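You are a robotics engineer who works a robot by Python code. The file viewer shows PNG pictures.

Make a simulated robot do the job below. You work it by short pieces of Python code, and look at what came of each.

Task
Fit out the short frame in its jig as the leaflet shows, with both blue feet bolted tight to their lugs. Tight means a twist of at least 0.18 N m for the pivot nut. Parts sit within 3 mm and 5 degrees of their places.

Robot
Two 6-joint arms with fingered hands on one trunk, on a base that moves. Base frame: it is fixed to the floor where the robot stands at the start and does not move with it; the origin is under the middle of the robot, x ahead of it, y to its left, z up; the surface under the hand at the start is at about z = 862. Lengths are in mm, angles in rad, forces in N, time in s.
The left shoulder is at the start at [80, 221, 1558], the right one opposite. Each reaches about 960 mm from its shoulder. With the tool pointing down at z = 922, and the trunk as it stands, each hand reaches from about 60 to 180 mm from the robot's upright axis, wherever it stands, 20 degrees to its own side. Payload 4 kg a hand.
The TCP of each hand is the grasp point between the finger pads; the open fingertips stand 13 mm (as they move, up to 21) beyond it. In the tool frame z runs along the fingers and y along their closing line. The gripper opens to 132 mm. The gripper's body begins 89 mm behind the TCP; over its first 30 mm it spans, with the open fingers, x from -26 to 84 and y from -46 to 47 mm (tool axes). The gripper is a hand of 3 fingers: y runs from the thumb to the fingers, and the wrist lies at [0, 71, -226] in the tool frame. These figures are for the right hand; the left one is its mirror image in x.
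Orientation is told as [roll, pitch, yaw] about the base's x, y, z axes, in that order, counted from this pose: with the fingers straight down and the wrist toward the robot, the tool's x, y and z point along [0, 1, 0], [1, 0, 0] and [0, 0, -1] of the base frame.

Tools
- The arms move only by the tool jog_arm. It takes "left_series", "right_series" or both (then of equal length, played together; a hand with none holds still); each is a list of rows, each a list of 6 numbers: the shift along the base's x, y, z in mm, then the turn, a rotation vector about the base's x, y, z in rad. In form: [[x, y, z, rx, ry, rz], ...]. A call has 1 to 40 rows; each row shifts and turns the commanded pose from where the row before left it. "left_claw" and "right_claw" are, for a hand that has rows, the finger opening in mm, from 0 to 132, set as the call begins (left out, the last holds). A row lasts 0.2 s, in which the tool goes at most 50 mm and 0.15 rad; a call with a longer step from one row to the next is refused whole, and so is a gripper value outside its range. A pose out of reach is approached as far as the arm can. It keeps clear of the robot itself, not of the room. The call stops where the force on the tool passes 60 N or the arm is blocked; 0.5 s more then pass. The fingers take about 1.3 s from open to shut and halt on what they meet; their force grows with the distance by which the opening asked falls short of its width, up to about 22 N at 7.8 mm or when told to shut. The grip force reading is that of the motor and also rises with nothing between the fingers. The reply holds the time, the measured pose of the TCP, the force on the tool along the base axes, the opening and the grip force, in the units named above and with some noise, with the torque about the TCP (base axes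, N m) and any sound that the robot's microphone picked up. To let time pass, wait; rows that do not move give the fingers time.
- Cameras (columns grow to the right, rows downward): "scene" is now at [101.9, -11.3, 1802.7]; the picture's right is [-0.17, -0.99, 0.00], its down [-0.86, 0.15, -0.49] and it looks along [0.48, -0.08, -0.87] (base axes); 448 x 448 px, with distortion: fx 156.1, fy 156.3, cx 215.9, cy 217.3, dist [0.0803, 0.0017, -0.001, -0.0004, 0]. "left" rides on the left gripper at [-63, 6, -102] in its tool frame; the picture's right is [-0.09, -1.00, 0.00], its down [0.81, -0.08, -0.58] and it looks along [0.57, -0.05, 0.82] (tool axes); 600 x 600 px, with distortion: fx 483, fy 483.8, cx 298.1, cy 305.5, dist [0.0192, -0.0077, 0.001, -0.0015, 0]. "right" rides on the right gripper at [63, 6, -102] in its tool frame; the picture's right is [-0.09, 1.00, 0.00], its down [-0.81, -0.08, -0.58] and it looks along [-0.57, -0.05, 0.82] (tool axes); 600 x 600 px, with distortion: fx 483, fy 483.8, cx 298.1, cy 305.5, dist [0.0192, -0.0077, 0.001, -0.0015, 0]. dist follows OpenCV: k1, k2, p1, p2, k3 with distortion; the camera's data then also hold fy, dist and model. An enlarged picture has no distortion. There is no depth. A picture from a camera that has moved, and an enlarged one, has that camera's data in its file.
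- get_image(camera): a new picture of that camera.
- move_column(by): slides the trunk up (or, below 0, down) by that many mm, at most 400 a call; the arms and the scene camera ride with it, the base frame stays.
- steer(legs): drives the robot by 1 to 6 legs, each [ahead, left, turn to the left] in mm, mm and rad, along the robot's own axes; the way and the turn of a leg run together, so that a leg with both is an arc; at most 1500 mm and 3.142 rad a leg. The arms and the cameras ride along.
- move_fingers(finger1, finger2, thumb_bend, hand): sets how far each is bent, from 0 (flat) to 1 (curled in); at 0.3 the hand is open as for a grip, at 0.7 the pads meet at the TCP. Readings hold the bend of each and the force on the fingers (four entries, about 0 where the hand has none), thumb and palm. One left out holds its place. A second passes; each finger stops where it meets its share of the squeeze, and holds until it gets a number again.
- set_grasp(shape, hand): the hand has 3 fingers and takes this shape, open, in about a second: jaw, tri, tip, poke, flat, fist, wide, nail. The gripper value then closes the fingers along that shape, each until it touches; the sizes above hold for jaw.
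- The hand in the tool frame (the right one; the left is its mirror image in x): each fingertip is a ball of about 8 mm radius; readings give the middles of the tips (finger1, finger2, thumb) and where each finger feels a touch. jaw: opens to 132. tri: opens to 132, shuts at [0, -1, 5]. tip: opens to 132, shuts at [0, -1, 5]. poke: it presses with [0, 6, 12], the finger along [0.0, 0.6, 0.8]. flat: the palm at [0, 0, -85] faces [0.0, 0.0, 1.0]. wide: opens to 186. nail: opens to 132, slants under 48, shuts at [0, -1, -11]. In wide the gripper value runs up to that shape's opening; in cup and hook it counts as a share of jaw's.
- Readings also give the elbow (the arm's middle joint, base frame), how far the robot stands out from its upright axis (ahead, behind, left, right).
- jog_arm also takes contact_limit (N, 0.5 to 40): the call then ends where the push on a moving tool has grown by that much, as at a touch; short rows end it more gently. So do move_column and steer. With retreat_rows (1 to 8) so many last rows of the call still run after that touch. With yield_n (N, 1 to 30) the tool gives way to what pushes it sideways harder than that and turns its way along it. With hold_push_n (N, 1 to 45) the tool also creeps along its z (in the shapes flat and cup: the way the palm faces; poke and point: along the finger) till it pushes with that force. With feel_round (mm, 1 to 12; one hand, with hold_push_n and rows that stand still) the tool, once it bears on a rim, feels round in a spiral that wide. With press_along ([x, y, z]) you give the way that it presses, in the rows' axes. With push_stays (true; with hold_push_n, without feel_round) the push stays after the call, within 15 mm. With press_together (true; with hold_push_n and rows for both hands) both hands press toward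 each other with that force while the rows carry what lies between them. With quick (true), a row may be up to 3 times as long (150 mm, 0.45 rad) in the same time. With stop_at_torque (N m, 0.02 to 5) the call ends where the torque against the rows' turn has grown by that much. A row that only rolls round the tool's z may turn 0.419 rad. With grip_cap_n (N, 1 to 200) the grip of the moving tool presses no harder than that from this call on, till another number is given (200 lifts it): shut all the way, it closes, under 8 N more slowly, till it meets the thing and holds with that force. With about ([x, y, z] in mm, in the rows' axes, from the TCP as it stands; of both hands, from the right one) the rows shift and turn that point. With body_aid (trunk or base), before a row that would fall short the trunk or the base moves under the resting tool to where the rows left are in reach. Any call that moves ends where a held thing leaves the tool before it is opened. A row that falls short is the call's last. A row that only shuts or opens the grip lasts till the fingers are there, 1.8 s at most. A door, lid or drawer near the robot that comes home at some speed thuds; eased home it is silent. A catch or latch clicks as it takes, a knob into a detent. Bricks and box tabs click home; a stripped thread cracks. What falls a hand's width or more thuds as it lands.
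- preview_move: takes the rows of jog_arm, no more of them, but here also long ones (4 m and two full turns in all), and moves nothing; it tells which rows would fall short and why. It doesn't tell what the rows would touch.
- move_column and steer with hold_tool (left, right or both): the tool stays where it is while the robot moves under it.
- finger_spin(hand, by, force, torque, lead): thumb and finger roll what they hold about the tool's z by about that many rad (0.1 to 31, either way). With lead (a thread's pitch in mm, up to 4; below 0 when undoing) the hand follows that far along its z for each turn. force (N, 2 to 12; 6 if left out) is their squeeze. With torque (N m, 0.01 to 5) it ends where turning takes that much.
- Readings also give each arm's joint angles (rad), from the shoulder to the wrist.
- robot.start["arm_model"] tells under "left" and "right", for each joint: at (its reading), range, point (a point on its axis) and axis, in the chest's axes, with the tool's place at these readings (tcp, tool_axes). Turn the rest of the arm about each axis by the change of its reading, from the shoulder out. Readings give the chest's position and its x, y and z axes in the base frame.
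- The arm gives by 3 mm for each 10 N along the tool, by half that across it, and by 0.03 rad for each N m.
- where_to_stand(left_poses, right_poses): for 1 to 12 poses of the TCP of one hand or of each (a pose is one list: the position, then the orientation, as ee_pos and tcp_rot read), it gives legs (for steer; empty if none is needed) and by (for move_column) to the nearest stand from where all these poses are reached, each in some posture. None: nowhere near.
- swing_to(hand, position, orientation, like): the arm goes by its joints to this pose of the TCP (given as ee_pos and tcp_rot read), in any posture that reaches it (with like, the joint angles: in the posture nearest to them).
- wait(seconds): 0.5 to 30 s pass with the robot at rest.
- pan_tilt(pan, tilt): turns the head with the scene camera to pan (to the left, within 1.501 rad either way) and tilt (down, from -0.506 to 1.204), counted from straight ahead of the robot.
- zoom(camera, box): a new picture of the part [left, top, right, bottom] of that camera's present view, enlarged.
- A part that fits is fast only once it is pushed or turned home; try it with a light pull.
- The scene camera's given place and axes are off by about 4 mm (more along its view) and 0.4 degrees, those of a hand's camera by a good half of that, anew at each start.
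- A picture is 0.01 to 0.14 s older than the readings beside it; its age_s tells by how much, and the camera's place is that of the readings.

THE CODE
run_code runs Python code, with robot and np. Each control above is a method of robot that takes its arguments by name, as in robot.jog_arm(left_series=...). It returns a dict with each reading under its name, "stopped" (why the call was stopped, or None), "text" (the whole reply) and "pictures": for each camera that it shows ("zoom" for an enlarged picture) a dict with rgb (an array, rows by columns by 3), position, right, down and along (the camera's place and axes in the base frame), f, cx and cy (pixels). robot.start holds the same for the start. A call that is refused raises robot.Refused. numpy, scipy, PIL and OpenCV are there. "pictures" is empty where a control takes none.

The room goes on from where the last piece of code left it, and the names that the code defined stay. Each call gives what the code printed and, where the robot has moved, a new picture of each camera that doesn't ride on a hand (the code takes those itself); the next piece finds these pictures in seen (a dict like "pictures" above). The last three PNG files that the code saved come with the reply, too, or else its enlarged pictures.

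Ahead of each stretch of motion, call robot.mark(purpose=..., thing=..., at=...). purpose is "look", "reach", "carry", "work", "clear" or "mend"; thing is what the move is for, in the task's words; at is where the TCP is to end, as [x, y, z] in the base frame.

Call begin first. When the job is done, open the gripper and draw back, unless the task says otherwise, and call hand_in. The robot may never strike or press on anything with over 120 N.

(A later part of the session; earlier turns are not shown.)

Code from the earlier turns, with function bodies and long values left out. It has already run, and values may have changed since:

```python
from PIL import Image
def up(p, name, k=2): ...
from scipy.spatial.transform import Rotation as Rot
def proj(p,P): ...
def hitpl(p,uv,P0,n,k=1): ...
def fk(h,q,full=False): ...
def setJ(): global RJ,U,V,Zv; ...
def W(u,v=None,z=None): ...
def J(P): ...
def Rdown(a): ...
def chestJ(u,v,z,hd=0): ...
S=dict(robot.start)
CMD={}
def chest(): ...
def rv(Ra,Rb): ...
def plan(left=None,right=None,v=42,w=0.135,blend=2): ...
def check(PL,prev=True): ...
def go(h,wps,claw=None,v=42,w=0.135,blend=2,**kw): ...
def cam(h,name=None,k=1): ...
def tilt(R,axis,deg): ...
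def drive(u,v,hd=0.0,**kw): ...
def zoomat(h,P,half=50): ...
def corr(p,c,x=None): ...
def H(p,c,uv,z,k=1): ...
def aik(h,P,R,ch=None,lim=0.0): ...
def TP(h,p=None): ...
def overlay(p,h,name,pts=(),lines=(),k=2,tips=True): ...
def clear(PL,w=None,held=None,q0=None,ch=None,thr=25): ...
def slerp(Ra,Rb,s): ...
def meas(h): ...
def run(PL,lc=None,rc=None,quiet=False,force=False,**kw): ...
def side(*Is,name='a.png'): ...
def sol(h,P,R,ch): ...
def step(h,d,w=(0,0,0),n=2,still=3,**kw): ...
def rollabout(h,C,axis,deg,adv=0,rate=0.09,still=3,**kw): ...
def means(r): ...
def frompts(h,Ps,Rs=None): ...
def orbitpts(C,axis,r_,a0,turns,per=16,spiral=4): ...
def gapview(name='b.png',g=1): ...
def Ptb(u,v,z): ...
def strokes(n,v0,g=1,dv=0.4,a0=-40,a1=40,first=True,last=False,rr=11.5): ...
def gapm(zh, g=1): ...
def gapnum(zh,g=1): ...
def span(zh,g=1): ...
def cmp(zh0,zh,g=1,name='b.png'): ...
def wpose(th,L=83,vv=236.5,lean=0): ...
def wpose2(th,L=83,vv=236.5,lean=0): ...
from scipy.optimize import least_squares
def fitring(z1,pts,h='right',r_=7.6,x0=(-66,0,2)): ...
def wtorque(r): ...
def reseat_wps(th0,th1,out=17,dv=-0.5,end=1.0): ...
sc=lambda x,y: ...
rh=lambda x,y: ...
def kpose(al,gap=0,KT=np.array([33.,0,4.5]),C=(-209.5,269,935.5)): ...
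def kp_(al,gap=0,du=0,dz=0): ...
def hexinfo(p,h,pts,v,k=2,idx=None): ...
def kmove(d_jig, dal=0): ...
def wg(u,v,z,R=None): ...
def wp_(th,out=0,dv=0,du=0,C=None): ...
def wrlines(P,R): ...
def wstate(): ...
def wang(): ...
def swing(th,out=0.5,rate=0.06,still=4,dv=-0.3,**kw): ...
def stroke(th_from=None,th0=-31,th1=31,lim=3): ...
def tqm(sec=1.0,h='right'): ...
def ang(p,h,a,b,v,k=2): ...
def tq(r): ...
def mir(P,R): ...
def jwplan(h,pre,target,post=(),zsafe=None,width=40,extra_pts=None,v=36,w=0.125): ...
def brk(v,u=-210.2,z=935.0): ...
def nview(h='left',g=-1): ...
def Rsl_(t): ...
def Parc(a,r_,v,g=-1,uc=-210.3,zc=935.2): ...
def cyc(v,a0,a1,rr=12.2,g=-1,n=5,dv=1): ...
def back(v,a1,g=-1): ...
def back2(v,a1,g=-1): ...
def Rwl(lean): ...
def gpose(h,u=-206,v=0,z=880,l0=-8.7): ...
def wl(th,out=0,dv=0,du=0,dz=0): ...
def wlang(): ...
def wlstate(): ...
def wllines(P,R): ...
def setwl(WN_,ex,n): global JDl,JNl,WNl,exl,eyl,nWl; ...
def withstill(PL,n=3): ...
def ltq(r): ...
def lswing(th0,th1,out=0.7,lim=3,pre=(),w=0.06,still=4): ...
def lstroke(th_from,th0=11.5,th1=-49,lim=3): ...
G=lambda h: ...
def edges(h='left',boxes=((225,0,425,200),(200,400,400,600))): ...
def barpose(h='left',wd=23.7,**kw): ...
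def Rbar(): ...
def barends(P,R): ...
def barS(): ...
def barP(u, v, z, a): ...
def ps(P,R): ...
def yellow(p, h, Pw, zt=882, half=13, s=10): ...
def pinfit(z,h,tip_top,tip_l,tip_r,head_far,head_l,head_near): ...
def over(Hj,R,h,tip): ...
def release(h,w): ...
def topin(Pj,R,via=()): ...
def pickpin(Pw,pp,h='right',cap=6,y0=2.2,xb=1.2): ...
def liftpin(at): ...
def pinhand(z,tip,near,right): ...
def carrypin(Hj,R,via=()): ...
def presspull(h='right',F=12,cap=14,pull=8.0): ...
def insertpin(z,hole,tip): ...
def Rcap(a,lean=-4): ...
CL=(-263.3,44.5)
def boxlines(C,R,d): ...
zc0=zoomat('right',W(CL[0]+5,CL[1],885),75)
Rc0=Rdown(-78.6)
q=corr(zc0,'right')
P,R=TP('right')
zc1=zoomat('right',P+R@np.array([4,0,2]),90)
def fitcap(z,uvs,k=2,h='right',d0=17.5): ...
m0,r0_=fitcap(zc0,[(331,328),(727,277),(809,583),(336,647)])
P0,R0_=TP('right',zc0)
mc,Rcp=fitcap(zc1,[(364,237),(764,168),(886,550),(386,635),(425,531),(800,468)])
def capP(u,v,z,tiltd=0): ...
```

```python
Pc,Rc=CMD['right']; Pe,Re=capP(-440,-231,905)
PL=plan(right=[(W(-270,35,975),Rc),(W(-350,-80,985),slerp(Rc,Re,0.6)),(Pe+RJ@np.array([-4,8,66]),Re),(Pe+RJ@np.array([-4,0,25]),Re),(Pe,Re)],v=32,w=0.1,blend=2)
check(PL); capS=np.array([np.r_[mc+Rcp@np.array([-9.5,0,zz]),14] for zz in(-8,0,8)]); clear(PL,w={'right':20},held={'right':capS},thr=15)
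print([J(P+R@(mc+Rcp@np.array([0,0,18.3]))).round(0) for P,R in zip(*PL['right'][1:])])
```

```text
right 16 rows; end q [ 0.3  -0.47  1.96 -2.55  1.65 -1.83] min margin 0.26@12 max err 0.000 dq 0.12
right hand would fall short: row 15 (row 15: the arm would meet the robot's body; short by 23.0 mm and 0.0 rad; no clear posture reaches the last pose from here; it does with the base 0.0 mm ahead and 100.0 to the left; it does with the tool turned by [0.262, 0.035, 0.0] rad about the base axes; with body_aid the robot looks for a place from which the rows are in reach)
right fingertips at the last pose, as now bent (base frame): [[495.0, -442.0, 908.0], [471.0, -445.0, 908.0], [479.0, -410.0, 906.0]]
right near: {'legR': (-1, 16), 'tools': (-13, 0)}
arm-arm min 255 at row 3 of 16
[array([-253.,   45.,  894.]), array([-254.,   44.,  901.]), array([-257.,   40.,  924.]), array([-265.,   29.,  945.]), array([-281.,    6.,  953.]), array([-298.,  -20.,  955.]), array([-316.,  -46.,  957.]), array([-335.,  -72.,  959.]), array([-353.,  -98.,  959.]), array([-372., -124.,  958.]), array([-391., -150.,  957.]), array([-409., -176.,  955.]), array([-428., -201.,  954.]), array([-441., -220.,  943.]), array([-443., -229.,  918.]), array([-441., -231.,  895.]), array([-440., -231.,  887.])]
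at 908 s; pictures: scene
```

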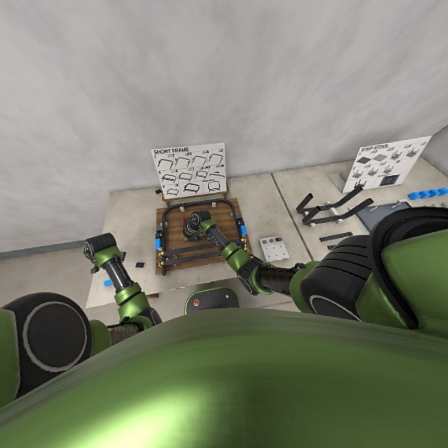

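```python
for bu,bv in ((-790,80),(-800,100),(-810,100),(-810,120)):
    c2=chestJ(bu,bv,1560)
    f=lambda P,R:[s for s in sol('right',P,R,c2) if s[3]<-1][:1]
    print(bu,bv,f(*capP(-448,230.2,905)),f(*capP(-448,230.2,970)),f(*capP(-448,-231,905)),f(*capP(-448,-231,970)),f(W(-263.5,-40.7,887),Rcap(-90)))
    q=[x for x in aik('right',*capP(-444,-231,905),c2) if x[4]<-1][0]; _,_,pts,_=fk('right',q,True); print('   elbow in chest frame',pts[2].round(0))
q=[x for x in aik('right',*capP(-444,-231,925),chest()) if x[4]<-1][0]; print('now',fk('right',q,True)[2][2].round(0))
q=[x for x in aik('right',*capP(-444,-231,925),chestJ(-722,100,1560)) if x[4]<-1][0]; print('left100',fk('right',q,True)[2][2].round(0))
```

```text
-790 80 [[-0.9, 0.08, 1.46, -2.75, 1.06, -0.73, 'm0.11']] [[-0.9, 0.07, 1.66, -2.78, 1.23, -0.65, 'm0.08']] [[0.5, -0.24, 1.79, -2.58, 1.81, -1.96, 'm0.20']] [[0.5, -0.25, 1.98, -2.55, 1.97, -1.85, 'm0.04']] [[-0.1, 0.22, 1.2, -2.51, 1.4, -1.58, 'm0.36']]
   elbow in chest frame [  33. -198. -373.]
-800 100 [[-0.85, 0.06, 1.49, -2.73, 1.08, -0.78, 'm0.14']] [[-0.85, 0.05, 1.69, -2.76, 1.26, -0.7, 'm0.10']] [[0.54, -0.19, 1.74, -2.59, 1.83, -1.99, 'm0.17']] [[0.54, -0.2, 1.94, -2.55, 1.99, -1.89, 'm0.01']] [[-0.05, 0.25, 1.16, -2.51, 1.41, -1.62, 'm0.36']]
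   elbow in chest frame [  50. -205. -375.]
-810 100 [[-0.83, 0.07, 1.47, -2.72, 1.09, -0.8, 'm0.15']] [[-0.83, 0.07, 1.66, -2.75, 1.26, -0.72, 'm0.11']] [[0.53, -0.17, 1.72, -2.59, 1.83, -1.98, 'm0.18']] [[0.53, -0.17, 1.92, -2.55, 1.99, -1.87, 'm0.02']] [[-0.05, 0.28, 1.12, -2.5, 1.4, -1.63, 'm0.36']]
   elbow in chest frame [  57. -210. -376.]
-810 120 [[-0.8, 0.03, 1.51, -2.7, 1.11, -0.83, 'm0.16']] [[-0.8, 0.03, 1.71, -2.73, 1.28, -0.75, 'm0.13']] [[0.58, -0.14, 1.7, -2.6, 1.86, -2.02, 'm0.15']] [] [[-0.01, 0.28, 1.12, -2.51, 1.43, -1.66, 'm0.36']]
   elbow in chest frame [  66. -215. -376.]
now [ -62. -178. -348.]
left100 [   3. -160. -365.]
at 908 s; pictures: none, as the robot has not moved
```

```python
Pc,Rc=CMD['right']
r=go('right',[(Pc+Zv*62,Rc)],v=30,blend=1)
r=drive(-800,90)
P,R=TP('right'); zc1=zoomat('right',P+R@np.array([4,0,2]),90)
Pc,Rc=CMD['right']; Pe,Re=capP(-440,230.2,905)
PL=plan(right=[(Pe+RJ@np.array([20,-30,70]),Re),(Pe+RJ@np.array([-5,-4,62]),Re),(Pe+RJ@np.array([-4,0,25]),Re),(Pe,Re)],v=30,w=0.1,blend=1.5)
check(PL); clear(PL,w={'right':20},held={'right':capS},thr=15)
print([J(P+R@(mc+Rcp@np.array([0,0,18.3]))).round(0) for P,R in zip(*PL['right'][1:])])
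ze=zoomat('scene',W(-425,230,905),8); up(ze,'a.png',2)
```

```text
right J [-263.96   44.05  980.84] err [-0.66  0.72  0.57] rot err [ 0.09 -0.13  0.07] F [-0.23  0.45 -1.4 ] T [ 0.01  0.03 -0.02] w 18.2 g 12.2 [5.5, 5.4, 0.0, 0.0, 11.0, 0.0] q [-0.5   0.15  1.58 -2.55  1.52 -1.24]
 t 909.7 stopped: None
base J [-800.24   90.04] hd 0.14135297381557083
left J [-407.15  533.15  988.48] err [ 0.07  0.46 -0.46] rot err [0.01 0.11 0.02] F [0.52 0.62 0.  ] T [0.   0.02 0.01] w 34.2 g 0.1 [0.0, 0.0, 0.0, 0.0, 0.0, 0.0] q [ 0.47 -0.13  1.9  -0.55 -1.34 -2.21]
right J [-340.    135.65  980.09] err [-0.01  0.17  0.2 ] rot err [ 0.03  0.08 -0.03] F [ 0.67 -0.22 -0.9 ] T [-0.01  0.02  0.  ] w 18.2 g 12.0 [5.6, 5.8, 0.0, 0.1, 11.2, 0.1] q [-0.5   0.15  1.57 -2.55  1.52 -1.24]
 t 911.7 stopped: None
right 9 rows; end q [-0.86  0.08  1.46 -2.73  1.07 -0.77] min margin 0.11@5 max err 0.000 dq 0.13
every row is in reach
right fingertips at the last pose, as now bent (base frame): [[413.0, 11.0, 908.0], [389.0, 8.0, 908.0], [397.0, 43.0, 906.0]]
right near: {'legL': (-1, 9)}
arm-arm min 128 at row 7 of 9
[array([-330.,  137.,  955.]), array([-337.,  142.,  955.]), array([-358.,  157.,  956.]), array([-381.,  173.,  956.]), array([-404.,  189.,  956.]), array([-425.,  206.,  954.]), array([-441.,  223.,  945.]), array([-444.,  229.,  921.]), array([-441.,  230.,  896.]), array([-440.,  230.,  887.])]
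at 912 s; pictures: scene, a.png
```

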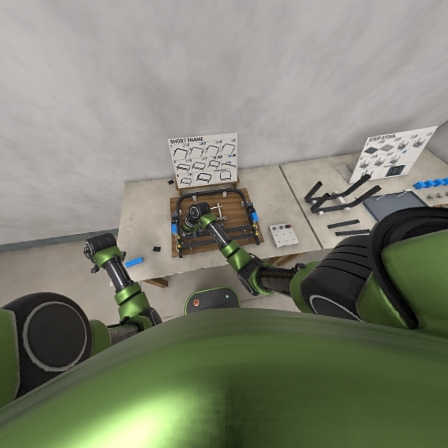

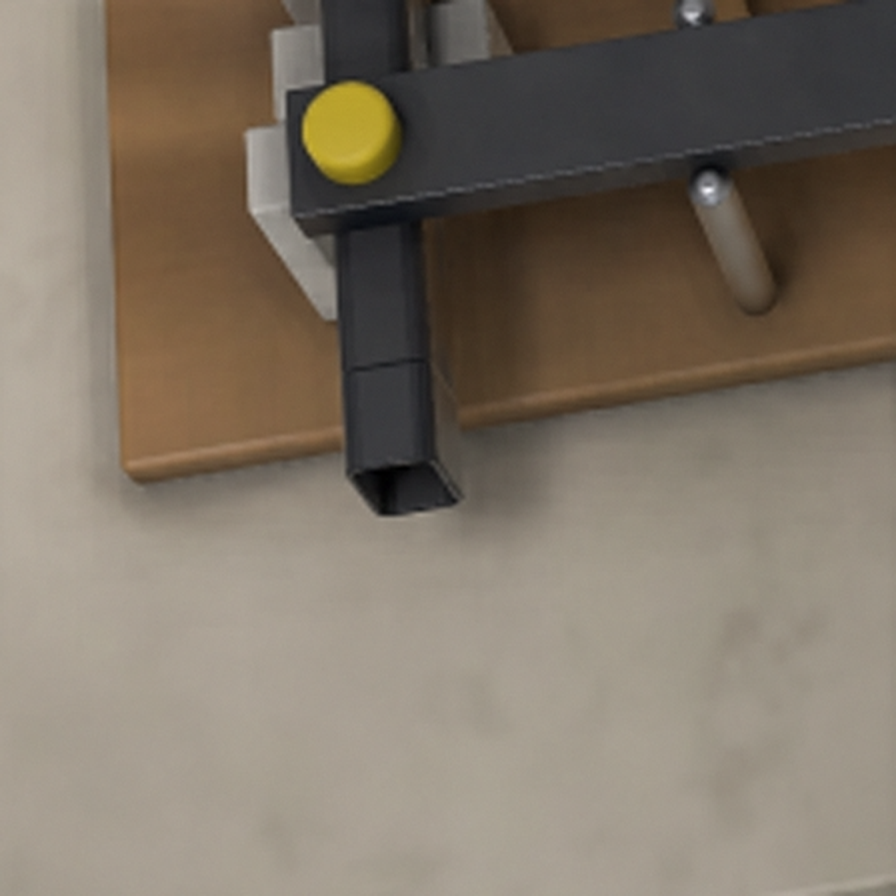

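```python
Pe,Re=capP(-448,230.2,905)
PL=plan(right=[(Pe+RJ@np.array([28,-30,70]),Re),(Pe+RJ@np.array([1,-4,62]),Re),(Pe+RJ@np.array([0,0,25]),Re),(Pe,Re)],v=30,w=0.1,blend=1.5)
r=run(PL); print(S['right_touch'])
P,R=TP('right'); zc2=zoomat('right',P+R@np.array([12,0,2]),110); up(zc2,'a.png',2)
ze=zoomat('scene',W(-440,230,905),8); pl=cam('left'); side(ze,pl,name='b.png')
```

```text
right J [-457.84  231.67  911.78] err [0.32 0.08 0.38] rot err [-0.04  0.14  0.05] F [-0.2  -0.57 -0.9 ] T [ 0.01 -0.03  0.06] w 18.1 g 8.4 [4.0, 4.2, 0.0, 0.1, 8.4, 0.1] q [-0.88  0.06  1.49 -2.74  1.07 -0.74]
 t 914.1 stopped: None
[[12.0, 10.9, 4.4], [-8.1, 12.2, 4.8], [0.2, -11.9, 3.7]]
at 914 s; pictures: scene, a.png, b.png
```

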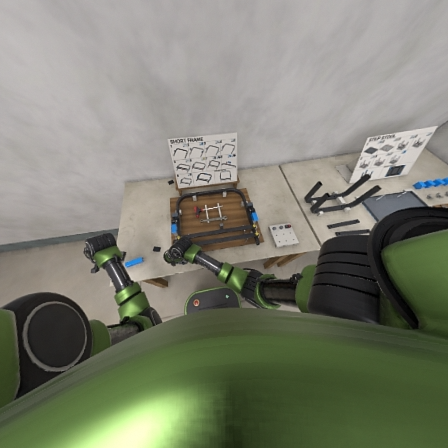

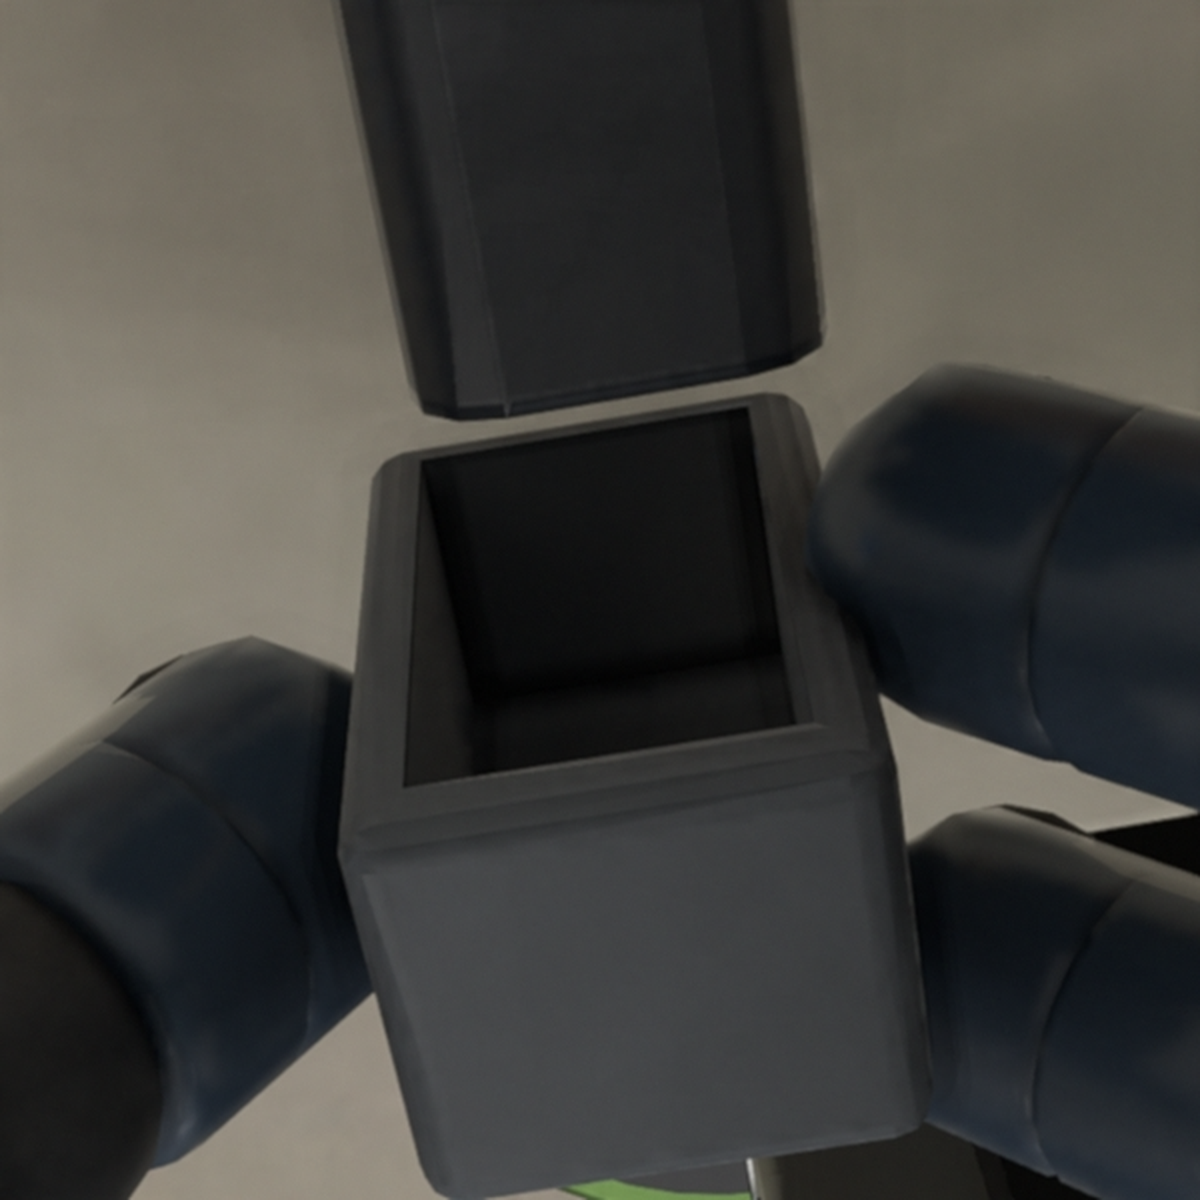

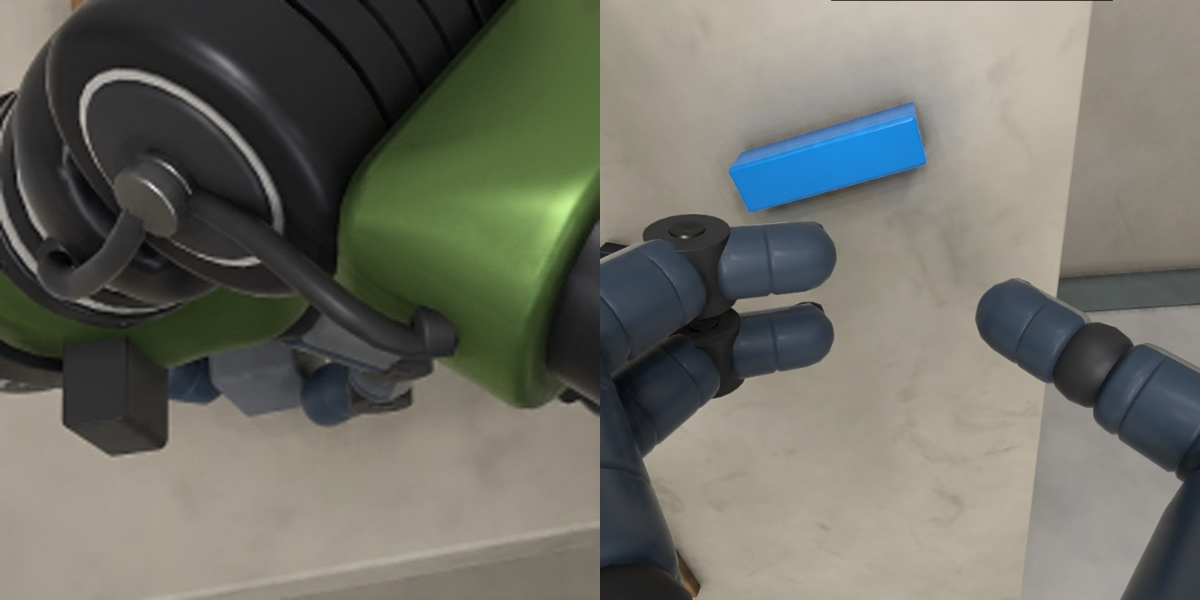

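```python
GRV={'l0':pl}
mc,Rcp=fitcap(zc2,[(421,460),(749,407),(797,724),(404,786),(481,700),(779,655)],d0=14)
P,R=TP('right',zc2); print('mouth J',J(P+R@mc),'rot vs ideal (tool-like axes)',np.degrees(rv(Rdown(-90),R@Rcp)@RJ))
print('leg sil',[H(zc2,'right',p,918,2).round(2) for p in ((411,385),(826,325),(333,2),(795,2))],'flat',[H(zc2,'right',p,920.5,2).round(2) for p in ((509,416),(746,373),(430,2),(698,2))])
```

```text
mouth [ 8.98 -0.77  9.43] rot deg [ 1.77  0.65 -3.71] depth 14.2 rms 1.08
mouth J [-448.88  231.19  902.31] rot vs ideal (tool-like axes) [-3.2  -0.35  0.95]
leg sil [array([-432.3 ,  236.67,  918.  ]), array([-432.72,  221.04,  918.  ]), array([-418.36,  236.7 ,  918.  ]), array([-420.97,  220.95,  918.  ])] flat [array([-433.12,  233.23,  920.5 ]), array([-433.02,  224.41,  920.5 ]), array([-418.28,  233.37,  920.5 ]), array([-419.75,  224.48,  920.5 ])]
at 914 s; pictures: none, as the robot has not moved
```

```python
def enh(z,name,k=2,lo=10,hi=110):
    a=np.clip((z['rgb'].astype(float)-lo)/(hi-lo),0,1)**0.8*255; I=Image.fromarray(a.astype('uint8')).resize((600*k,600*k),Image.LANCZOS); I.save(name); return I
zc3=zoomat('right',P+R@np.array([10,0,5]),60); enh(zc3,'a.png')
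```

```text
at 914 s; pictures: a.png
```

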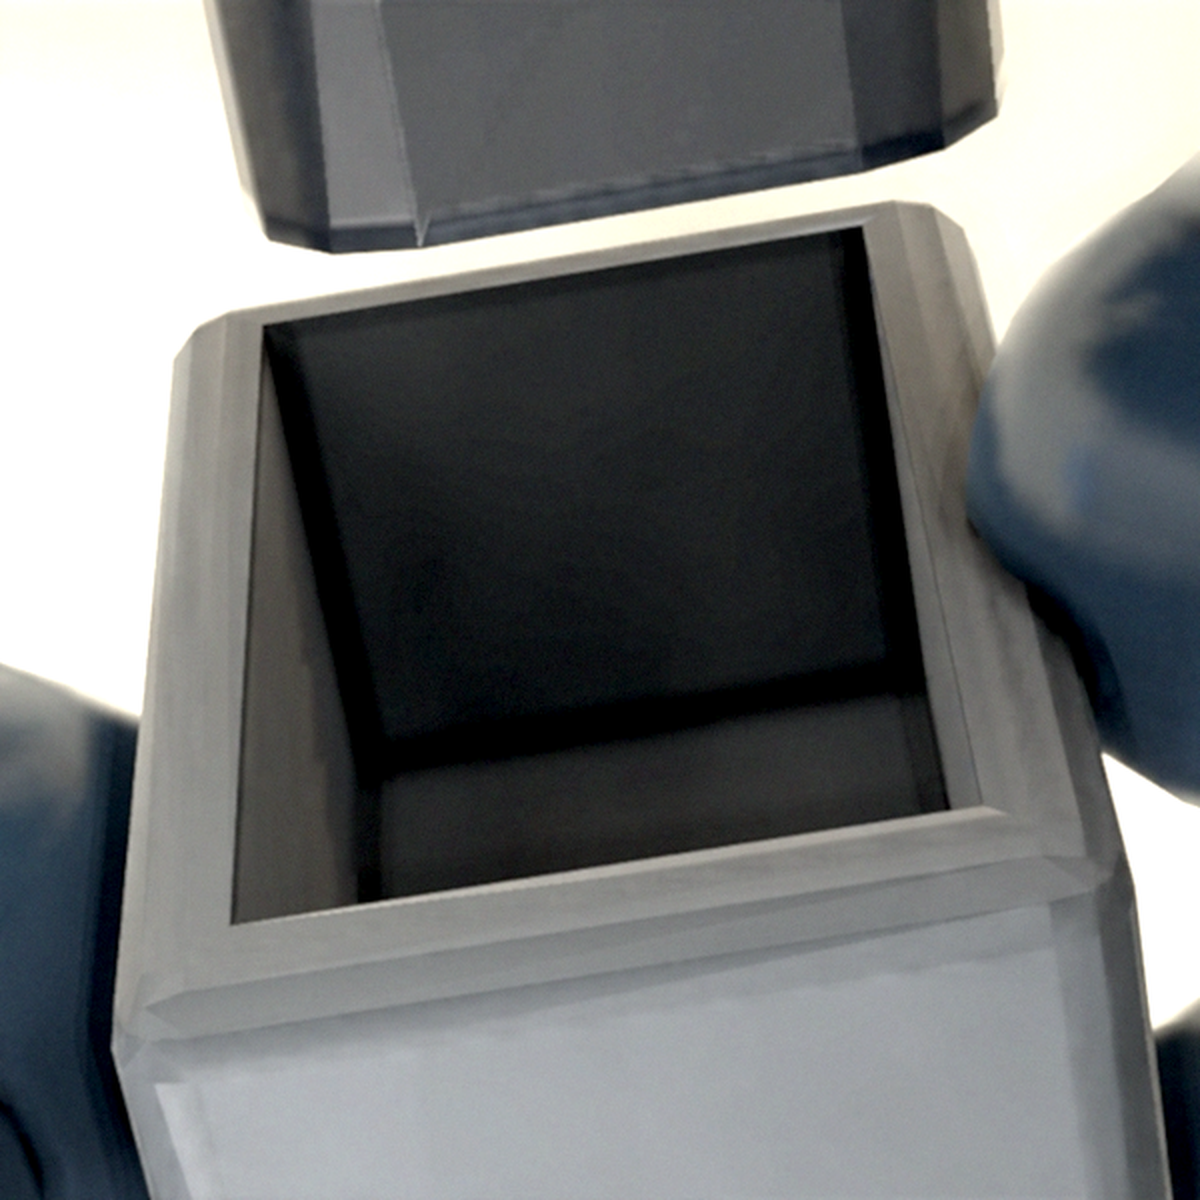

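```python
mc,Rcp=fitcap(zc3,[(263,324),(863,226),(983,806),(231,924),(362,775),(930,682)],d0=14)
P,R=TP('right',zc3); print('mouth J',J(P+R@mc),'rot',np.degrees(rv(Rdown(-90),R@Rcp)@RJ))
for z_ in (919.5,920.5,921.5): print('flat',[H(zc3,'right',p,z_,2).round(2) for p in ((422,243),(861,168))])
print('sil',[H(zc3,'right',p,917.5,2).round(2) for p in ((243,185),(1003,60))])
```

```text
mouth [10.61 -0.4   6.13] rot deg [ 2.42 -0.1  -3.62] depth 13.9 rms 0.53
mouth J [-447.26  231.03  905.62] rot [-2.53  0.38  0.83]
flat [array([-433.5 ,  233.29,  919.5 ]), array([-433.5 ,  224.28,  919.5 ])]
flat [array([-433.09,  233.27,  920.5 ]), array([-433.09,  224.36,  920.5 ])]
flat [array([-432.68,  233.25,  921.5 ]), array([-432.68,  224.44,  921.5 ])]
sil [array([-432.44,  236.72,  917.5 ]), array([-432.54,  220.98,  917.5 ])]
at 914 s; pictures: none, as the robot has not moved
```

```python
def capmove(dmouth,rotdeg,**kw):
    Pc,Rc=CMD['right']; M=Pc+Rc@mc; Rn=Rot.from_rotvec(RJ@np.radians(rotdeg)).as_matrix()@Rc
    return (M+RJ@np.array(dmouth,float)-Rn@mc,Rn)
a=capmove([6,-2.2,-0.9],[2.5,-0.4,-0.8]); b=capmove([12.0,-2.2,-0.9],[2.5,-0.4,-0.8])
r=go('right',[a,b],v=5,w=0.03,blend=1,contact_limit=2)
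P,R=TP('right'); zc4=zoomat('right',P+R@np.array([12,0,0]),70); enh(zc4,'a.png')
```

```text
right J [-446.99  229.03  910.71] err [-1.18 -0.22  0.  ] rot err [ 0.05  0.08 -0.13] F [ 0.82 -1.67  0.5 ] T [-0.04 -0.    0.02] w 18.1 g 8.4 [3.8, 4.3, 0.0, 0.0, 8.1, 0.0] q [-0.84  0.05  1.49 -2.7   1.04 -0.79]
 t 915.3 stopped: None
at 915 s; pictures: scene, a.png
```

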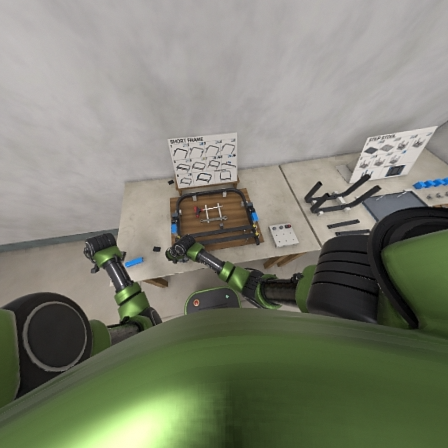

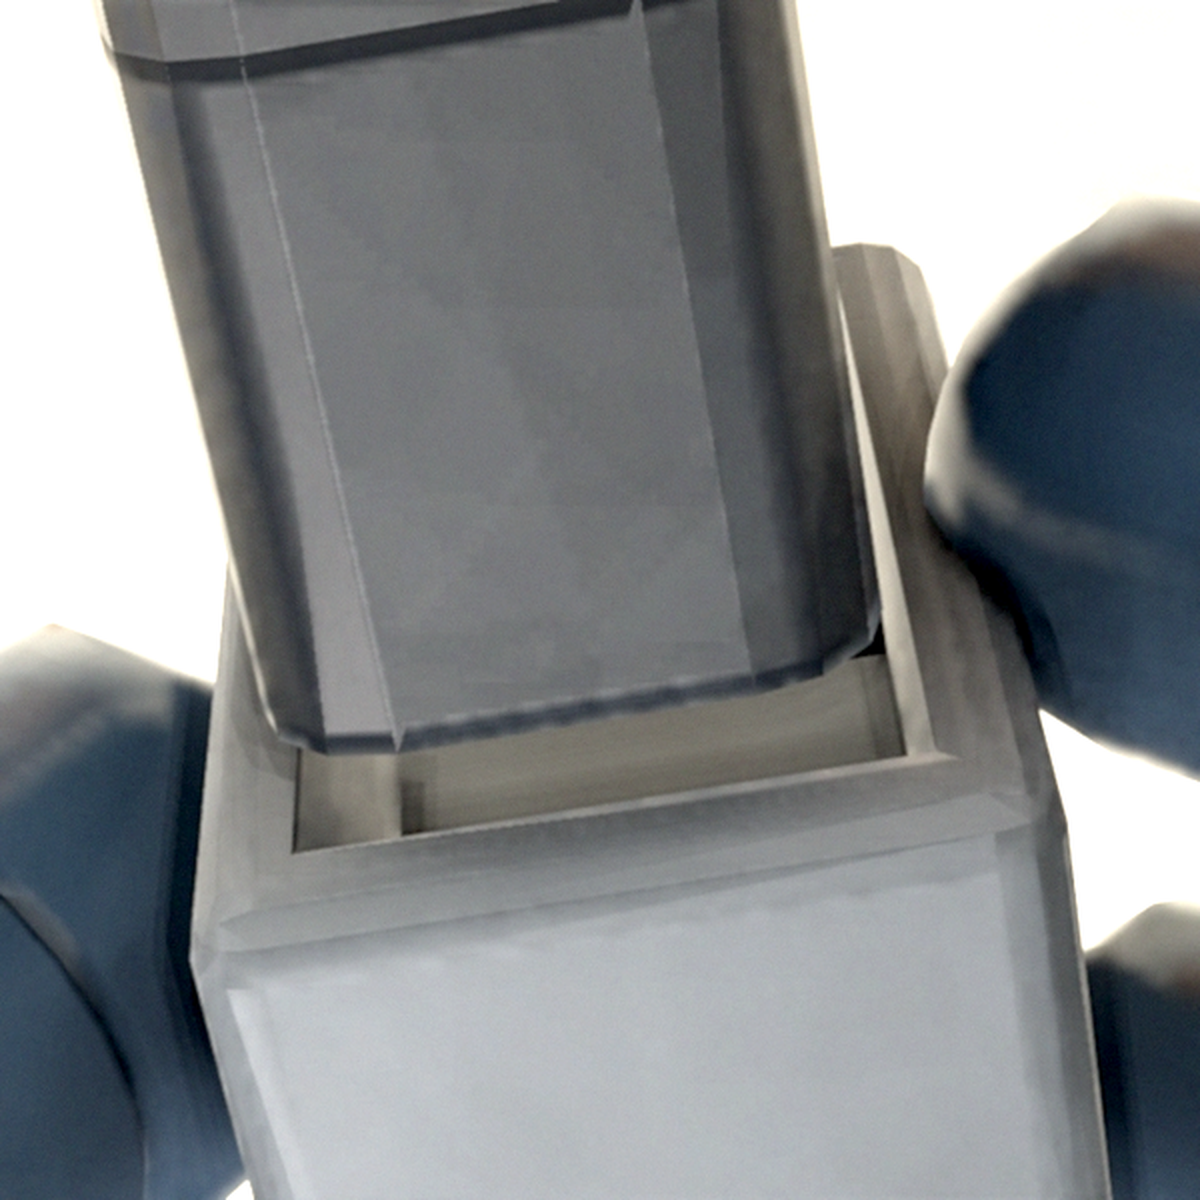

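```python
P,R=TP('right',zc4)
def capcorners(): return [P+R@(mc+Rcp@np.array(m)) for m in ((0,-8.2,-16.15),(0,8.2,-16.15))]
print('pred top corners',[((proj(corr(zc4,'right'),X)+0.5)*2-0.5).round(0) for X in capcorners()],[J(X).round(2) for X in capcorners()])
zt=J(capcorners()[0])[2]; print('obs',[H(zc4,'right',p,zt,2).round(2) for p in ((292,853),(934,753))])
for z_ in (919.5,920.5,921.5): 
    F_=[H(zc4,'right',p,z_,2).round(2) for p in ((398,751),(751,688),(243,66),(638,2))]; print('flat',F_,(F_[0]+F_[1])[1]/2,(F_[0]-F_[1])[1])
print('mouth',J(P+R@mc),np.degrees(rv(Rdown(-90),R@Rcp)@RJ))
```

```text
pred top corners [array([291., 862.]), array([937., 758.])] [array([-436.36,  236.68,  920.75]), array([-436.39,  220.28,  920.74])]
obs [array([-436.12,  236.61,  920.75]), array([-436.22,  220.34,  920.75])]
flat [array([-434.42,  233.58,  919.5 ]), array([-434.26,  224.59,  919.5 ]), array([-416.56,  233.64,  919.5 ]), array([-416.65,  224.59,  919.5 ])] 229.085 8.990000000000009
flat [array([-433.89,  233.47,  920.5 ]), array([-433.73,  224.58,  920.5 ]), array([-416.22,  233.53,  920.5 ]), array([-416.31,  224.58,  920.5 ])] 229.025 8.889999999999986
flat [array([-433.35,  233.36,  921.5 ]), array([-433.2 ,  224.56,  921.5 ]), array([-415.88,  233.42,  921.5 ]), array([-415.97,  224.56,  921.5 ])] 228.96 8.800000000000011
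mouth [-436.38  228.49  904.6 ] [ 0.04  0.   -0.12]
at 915 s; pictures: none, as the robot has not moved
```

```python
robot.mark(purpose='work',thing='left grey end cap',at=[float(x) for x in W(-429.5,230,911)])
a=capmove([1,0.55,0],[0,0,0.1]); b=capmove([19,0.55,0],[0,0,0.1])
r=run(withstill(plan(right=[a,b],v=2.2,blend=0.5),2),contact_limit=2.5); print(S['right_touch'])
P,R=TP('right'); print('mouth',J(P+R@mc)); zc5=zoomat('right',P+R@np.array([12,0,0]),70); enh(zc5,'a.png',k=1)
```

```text
right J [-442.45  229.8   911.19] err [0.   0.94 0.55] rot err [ 0.01  0.02 -0.03] F [-0.54  0.4   0.1 ] T [0.01 0.01 0.  ] w 18.3 g 11.0 [5.1, 4.7, 0.0, 0.0, 9.8, 0.0] q [-0.84  0.06  1.48 -2.69  1.04 -0.8 ]
 t 916.8 stopped: stopped in row 5 (right hand): the force on the tool changed by as much as was asked; the commanded pose now lies on the row's line, as far along as the tool got
   > stopped in row 5 (right hand): the force on the tool changed by as much as was asked; the commanded pose now lies on the row's line, as far along as the tool got
[[10.7, 11.3, 3.7], [-7.4, 12.1, 4.7], [-0.3, -10.8, 3.7]]
mouth [-431.84  229.25  905.08]
at 917 s; pictures: scene, a.png
```

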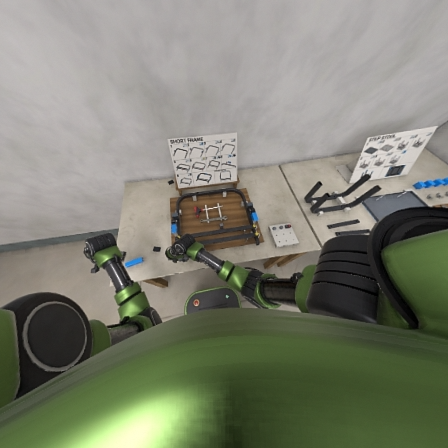

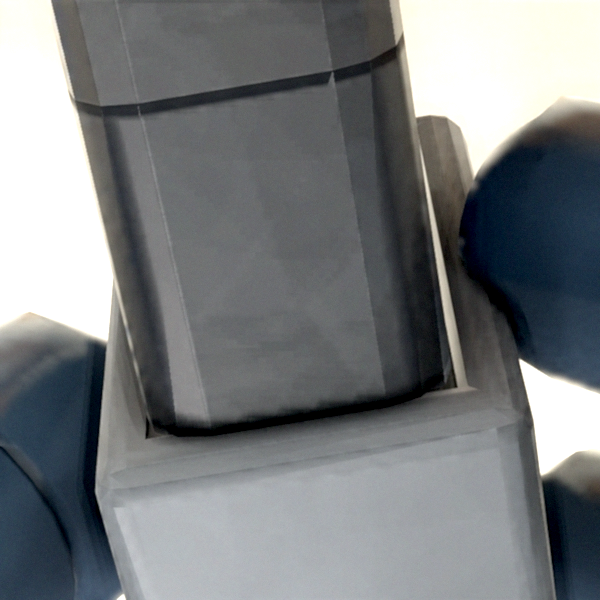

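```python
a=capmove([-0.3,0,0.8],[0,0,0]); b=capmove([15,0,0.8],[0,0,0])
r=run(withstill(plan(right=[a,b],v=2.2,blend=0.5),2),contact_limit=3); print(S['right_touch'])
P,R=TP('right'); print('mouth',J(P+R@mc)); zc6=zoomat('right',P+R@np.array([12,0,0]),70); side(enh(zc5,'a.png',k=1),enh(zc6,'a.png',k=1),name='a.png')
```

```text
right J [-429.6   230.76  911.71] err [-0.09  0.75  0.3 ] rot err [-0.02  0.03  0.03] F [-0.06  0.82 -1.2 ] T [ 0.02  0.01 -0.04] w 18.9 g 11.0 [5.0, 4.8, 0.0, 0.0, 9.9, 0.0] q [-0.81  0.09  1.46 -2.68  1.05 -0.82]
 t 919.2 stopped: stopped in row 10 (right hand): the force on the tool changed by as much as was asked; the commanded pose now lies on the row's line, as far along as the tool got
   > left_mean force: [0.03, 0.37, 0.05]
   > right_mean force: [-3.83, -2.35, 0.38]
   > heard: snap
   > stopped in row 10 (right hand): the force on the tool changed by as much as was asked; the commanded pose now lies on the row's line, as far along as the tool got
[[11.0, 11.1, 3.9], [-8.8, 12.0, 5.0], [0.7, -10.9, 4.4]]
mouth [-418.99  230.21  905.59]
at 919 s; pictures: scene, a.png
```

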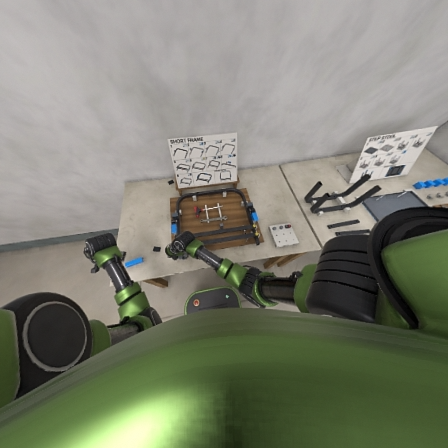

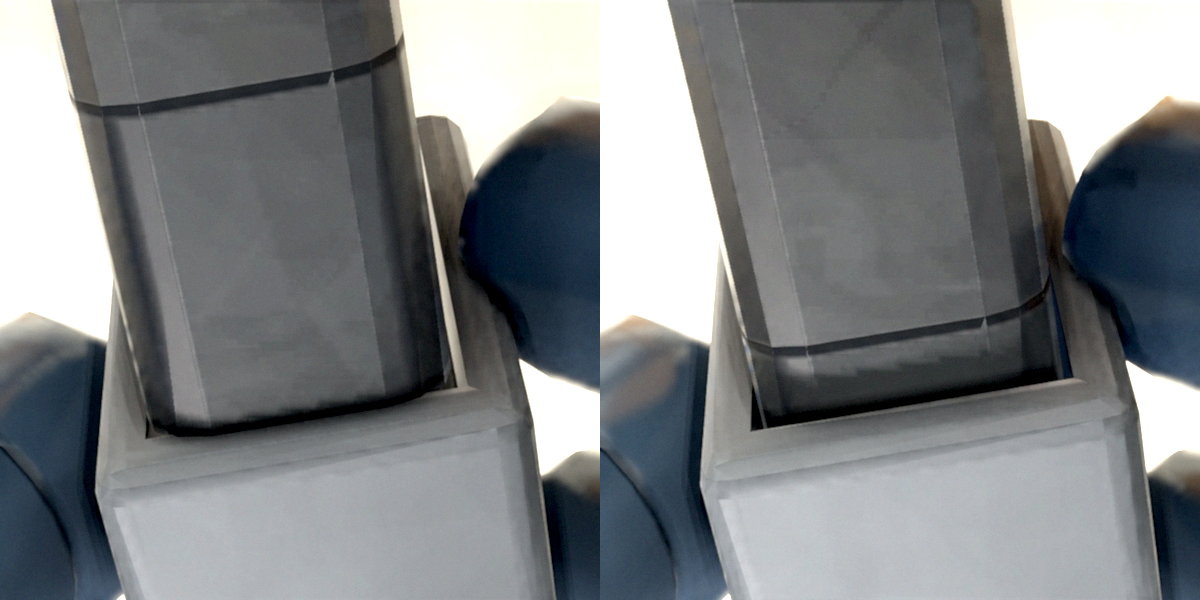

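```python
r=step('right',[2.5,0,0],n=1,still=3); print(J(meas('right')[0]))
r=step('right',[-5.0,0,0],n=2,still=3); print(J(meas('right')[0]),S['right_touch'])
P,R=TP('right'); zc7=zoomat('right',P+R@np.array([12,0,0]),70); side(enh(zc6,'a.png',k=1),enh(zc7,'a.png',k=1),name='a.png')
```

```text
left meanF [-0.22  0.19 -0.01] fingers [0.0, 0.0, 0.1, 0.0, 0.1, 0.0] T [0.   0.01 0.02]
right meanF [-3.46  0.79  1.05] fingers [4.9, 6.0, 0.1, 0.0, 10.5, 0.0] T [-0.    0.04 -0.02]
  t 920.1 None
[-429.31  230.16  911.71]
left meanF [-0.36  0.39 -0.22] fingers [0.0, 0.1, 0.0, 0.0, 0.0, 0.0] T [ 0.01 -0.   -0.02]
right meanF [4.03 0.49 0.24] fingers [5.3, 4.7, 0.1, 0.1, 10.8, 0.1] T [ 0.    0.01 -0.03]
  t 921.2 None
[-430.38  229.38  911.87] [[10.9, 10.8, 4.4], [-6.4, 12.5, 5.2], [-1.1, -11.2, 4.1]]
at 921 s; pictures: scene, a.png
```

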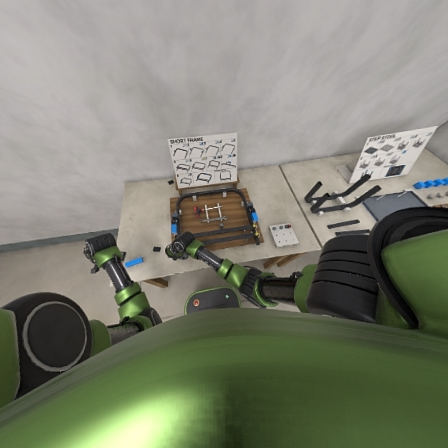

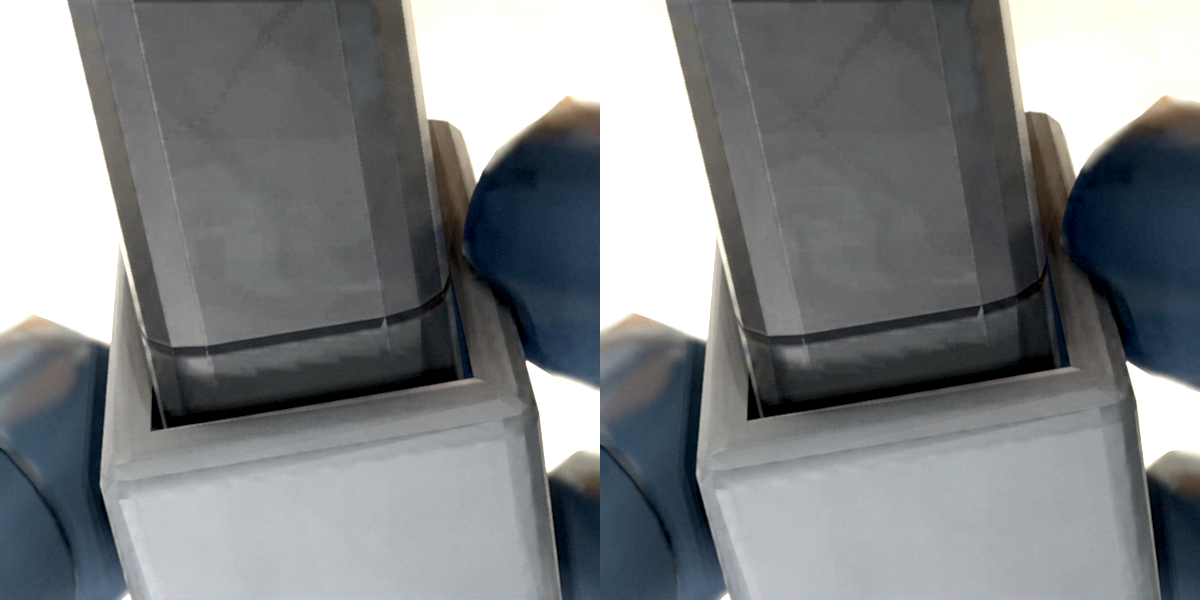

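```python
robot.mark(purpose='clear',thing='left grey end cap',at=[float(x) for x in W(-430,230,965)])
release('right',38)
Pc,Rc=CMD['right']; Rg=Rcap(-90); CR=(-263.5,-40.7)
PL=plan(right=[(Pc+Zv*52,Rc),(W(-400,185,978),Rc),(W(-280,-15,972),Rg),(W(CR[0],CR[1],945),Rg),(W(CR[0],CR[1],922),Rg)],v=38,w=0.1,blend=1.5); check(PL); clear(PL,w={'right':38},thr=15)
robot.mark(purpose='reach',thing='second grey end cap',at=[float(x) for x in W(CR[0],CR[1],885)])
r=run(PL)
pc=cam('right'); overlay(pc,'right','b.png',lines=boxlines(W(CR[0],CR[1],880.7),Rdown(-90),(19.2,21.6,36.5)),k=1)
zc0=zoomat('right',W(CR[0]+9,CR[1],883),50); enh(zc0,'a.png')
ze=zoomat('scene',W(-420,230,905),10); up(ze,'c.png',1)
```

```text
right 13 rows; end q [-0.07  0.22  1.31 -2.51  1.5  -1.53] min margin 0.16@1 max err 0.000 dq 0.10
every row is in reach
right fingertips at the last pose, as now bent (base frame): [[647.0, -234.0, 918.0], [623.0, -237.0, 918.0], [625.0, -182.0, 916.0]]
right near: {'legL': (10, 0), 'tools': (3, 13)}
arm-arm min 150 at row 2 of 13
right J [-265.59  -41.68  920.53] err [-2.09 -0.98 -1.47] rot err [-0.03 -0.05 -0.04] F [ 0.68  0.39 -0.5 ] T [0.04 0.01 0.  ] w 37.4 g 0.0 [0.0, 0.0, 0.0, 0.1, 0.1, 0.0] q [-0.07  0.2   1.35 -2.52  1.5  -1.53]
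 t 926.3 stopped: None
at 926 s; pictures: scene, b.png, a.png, c.png
```

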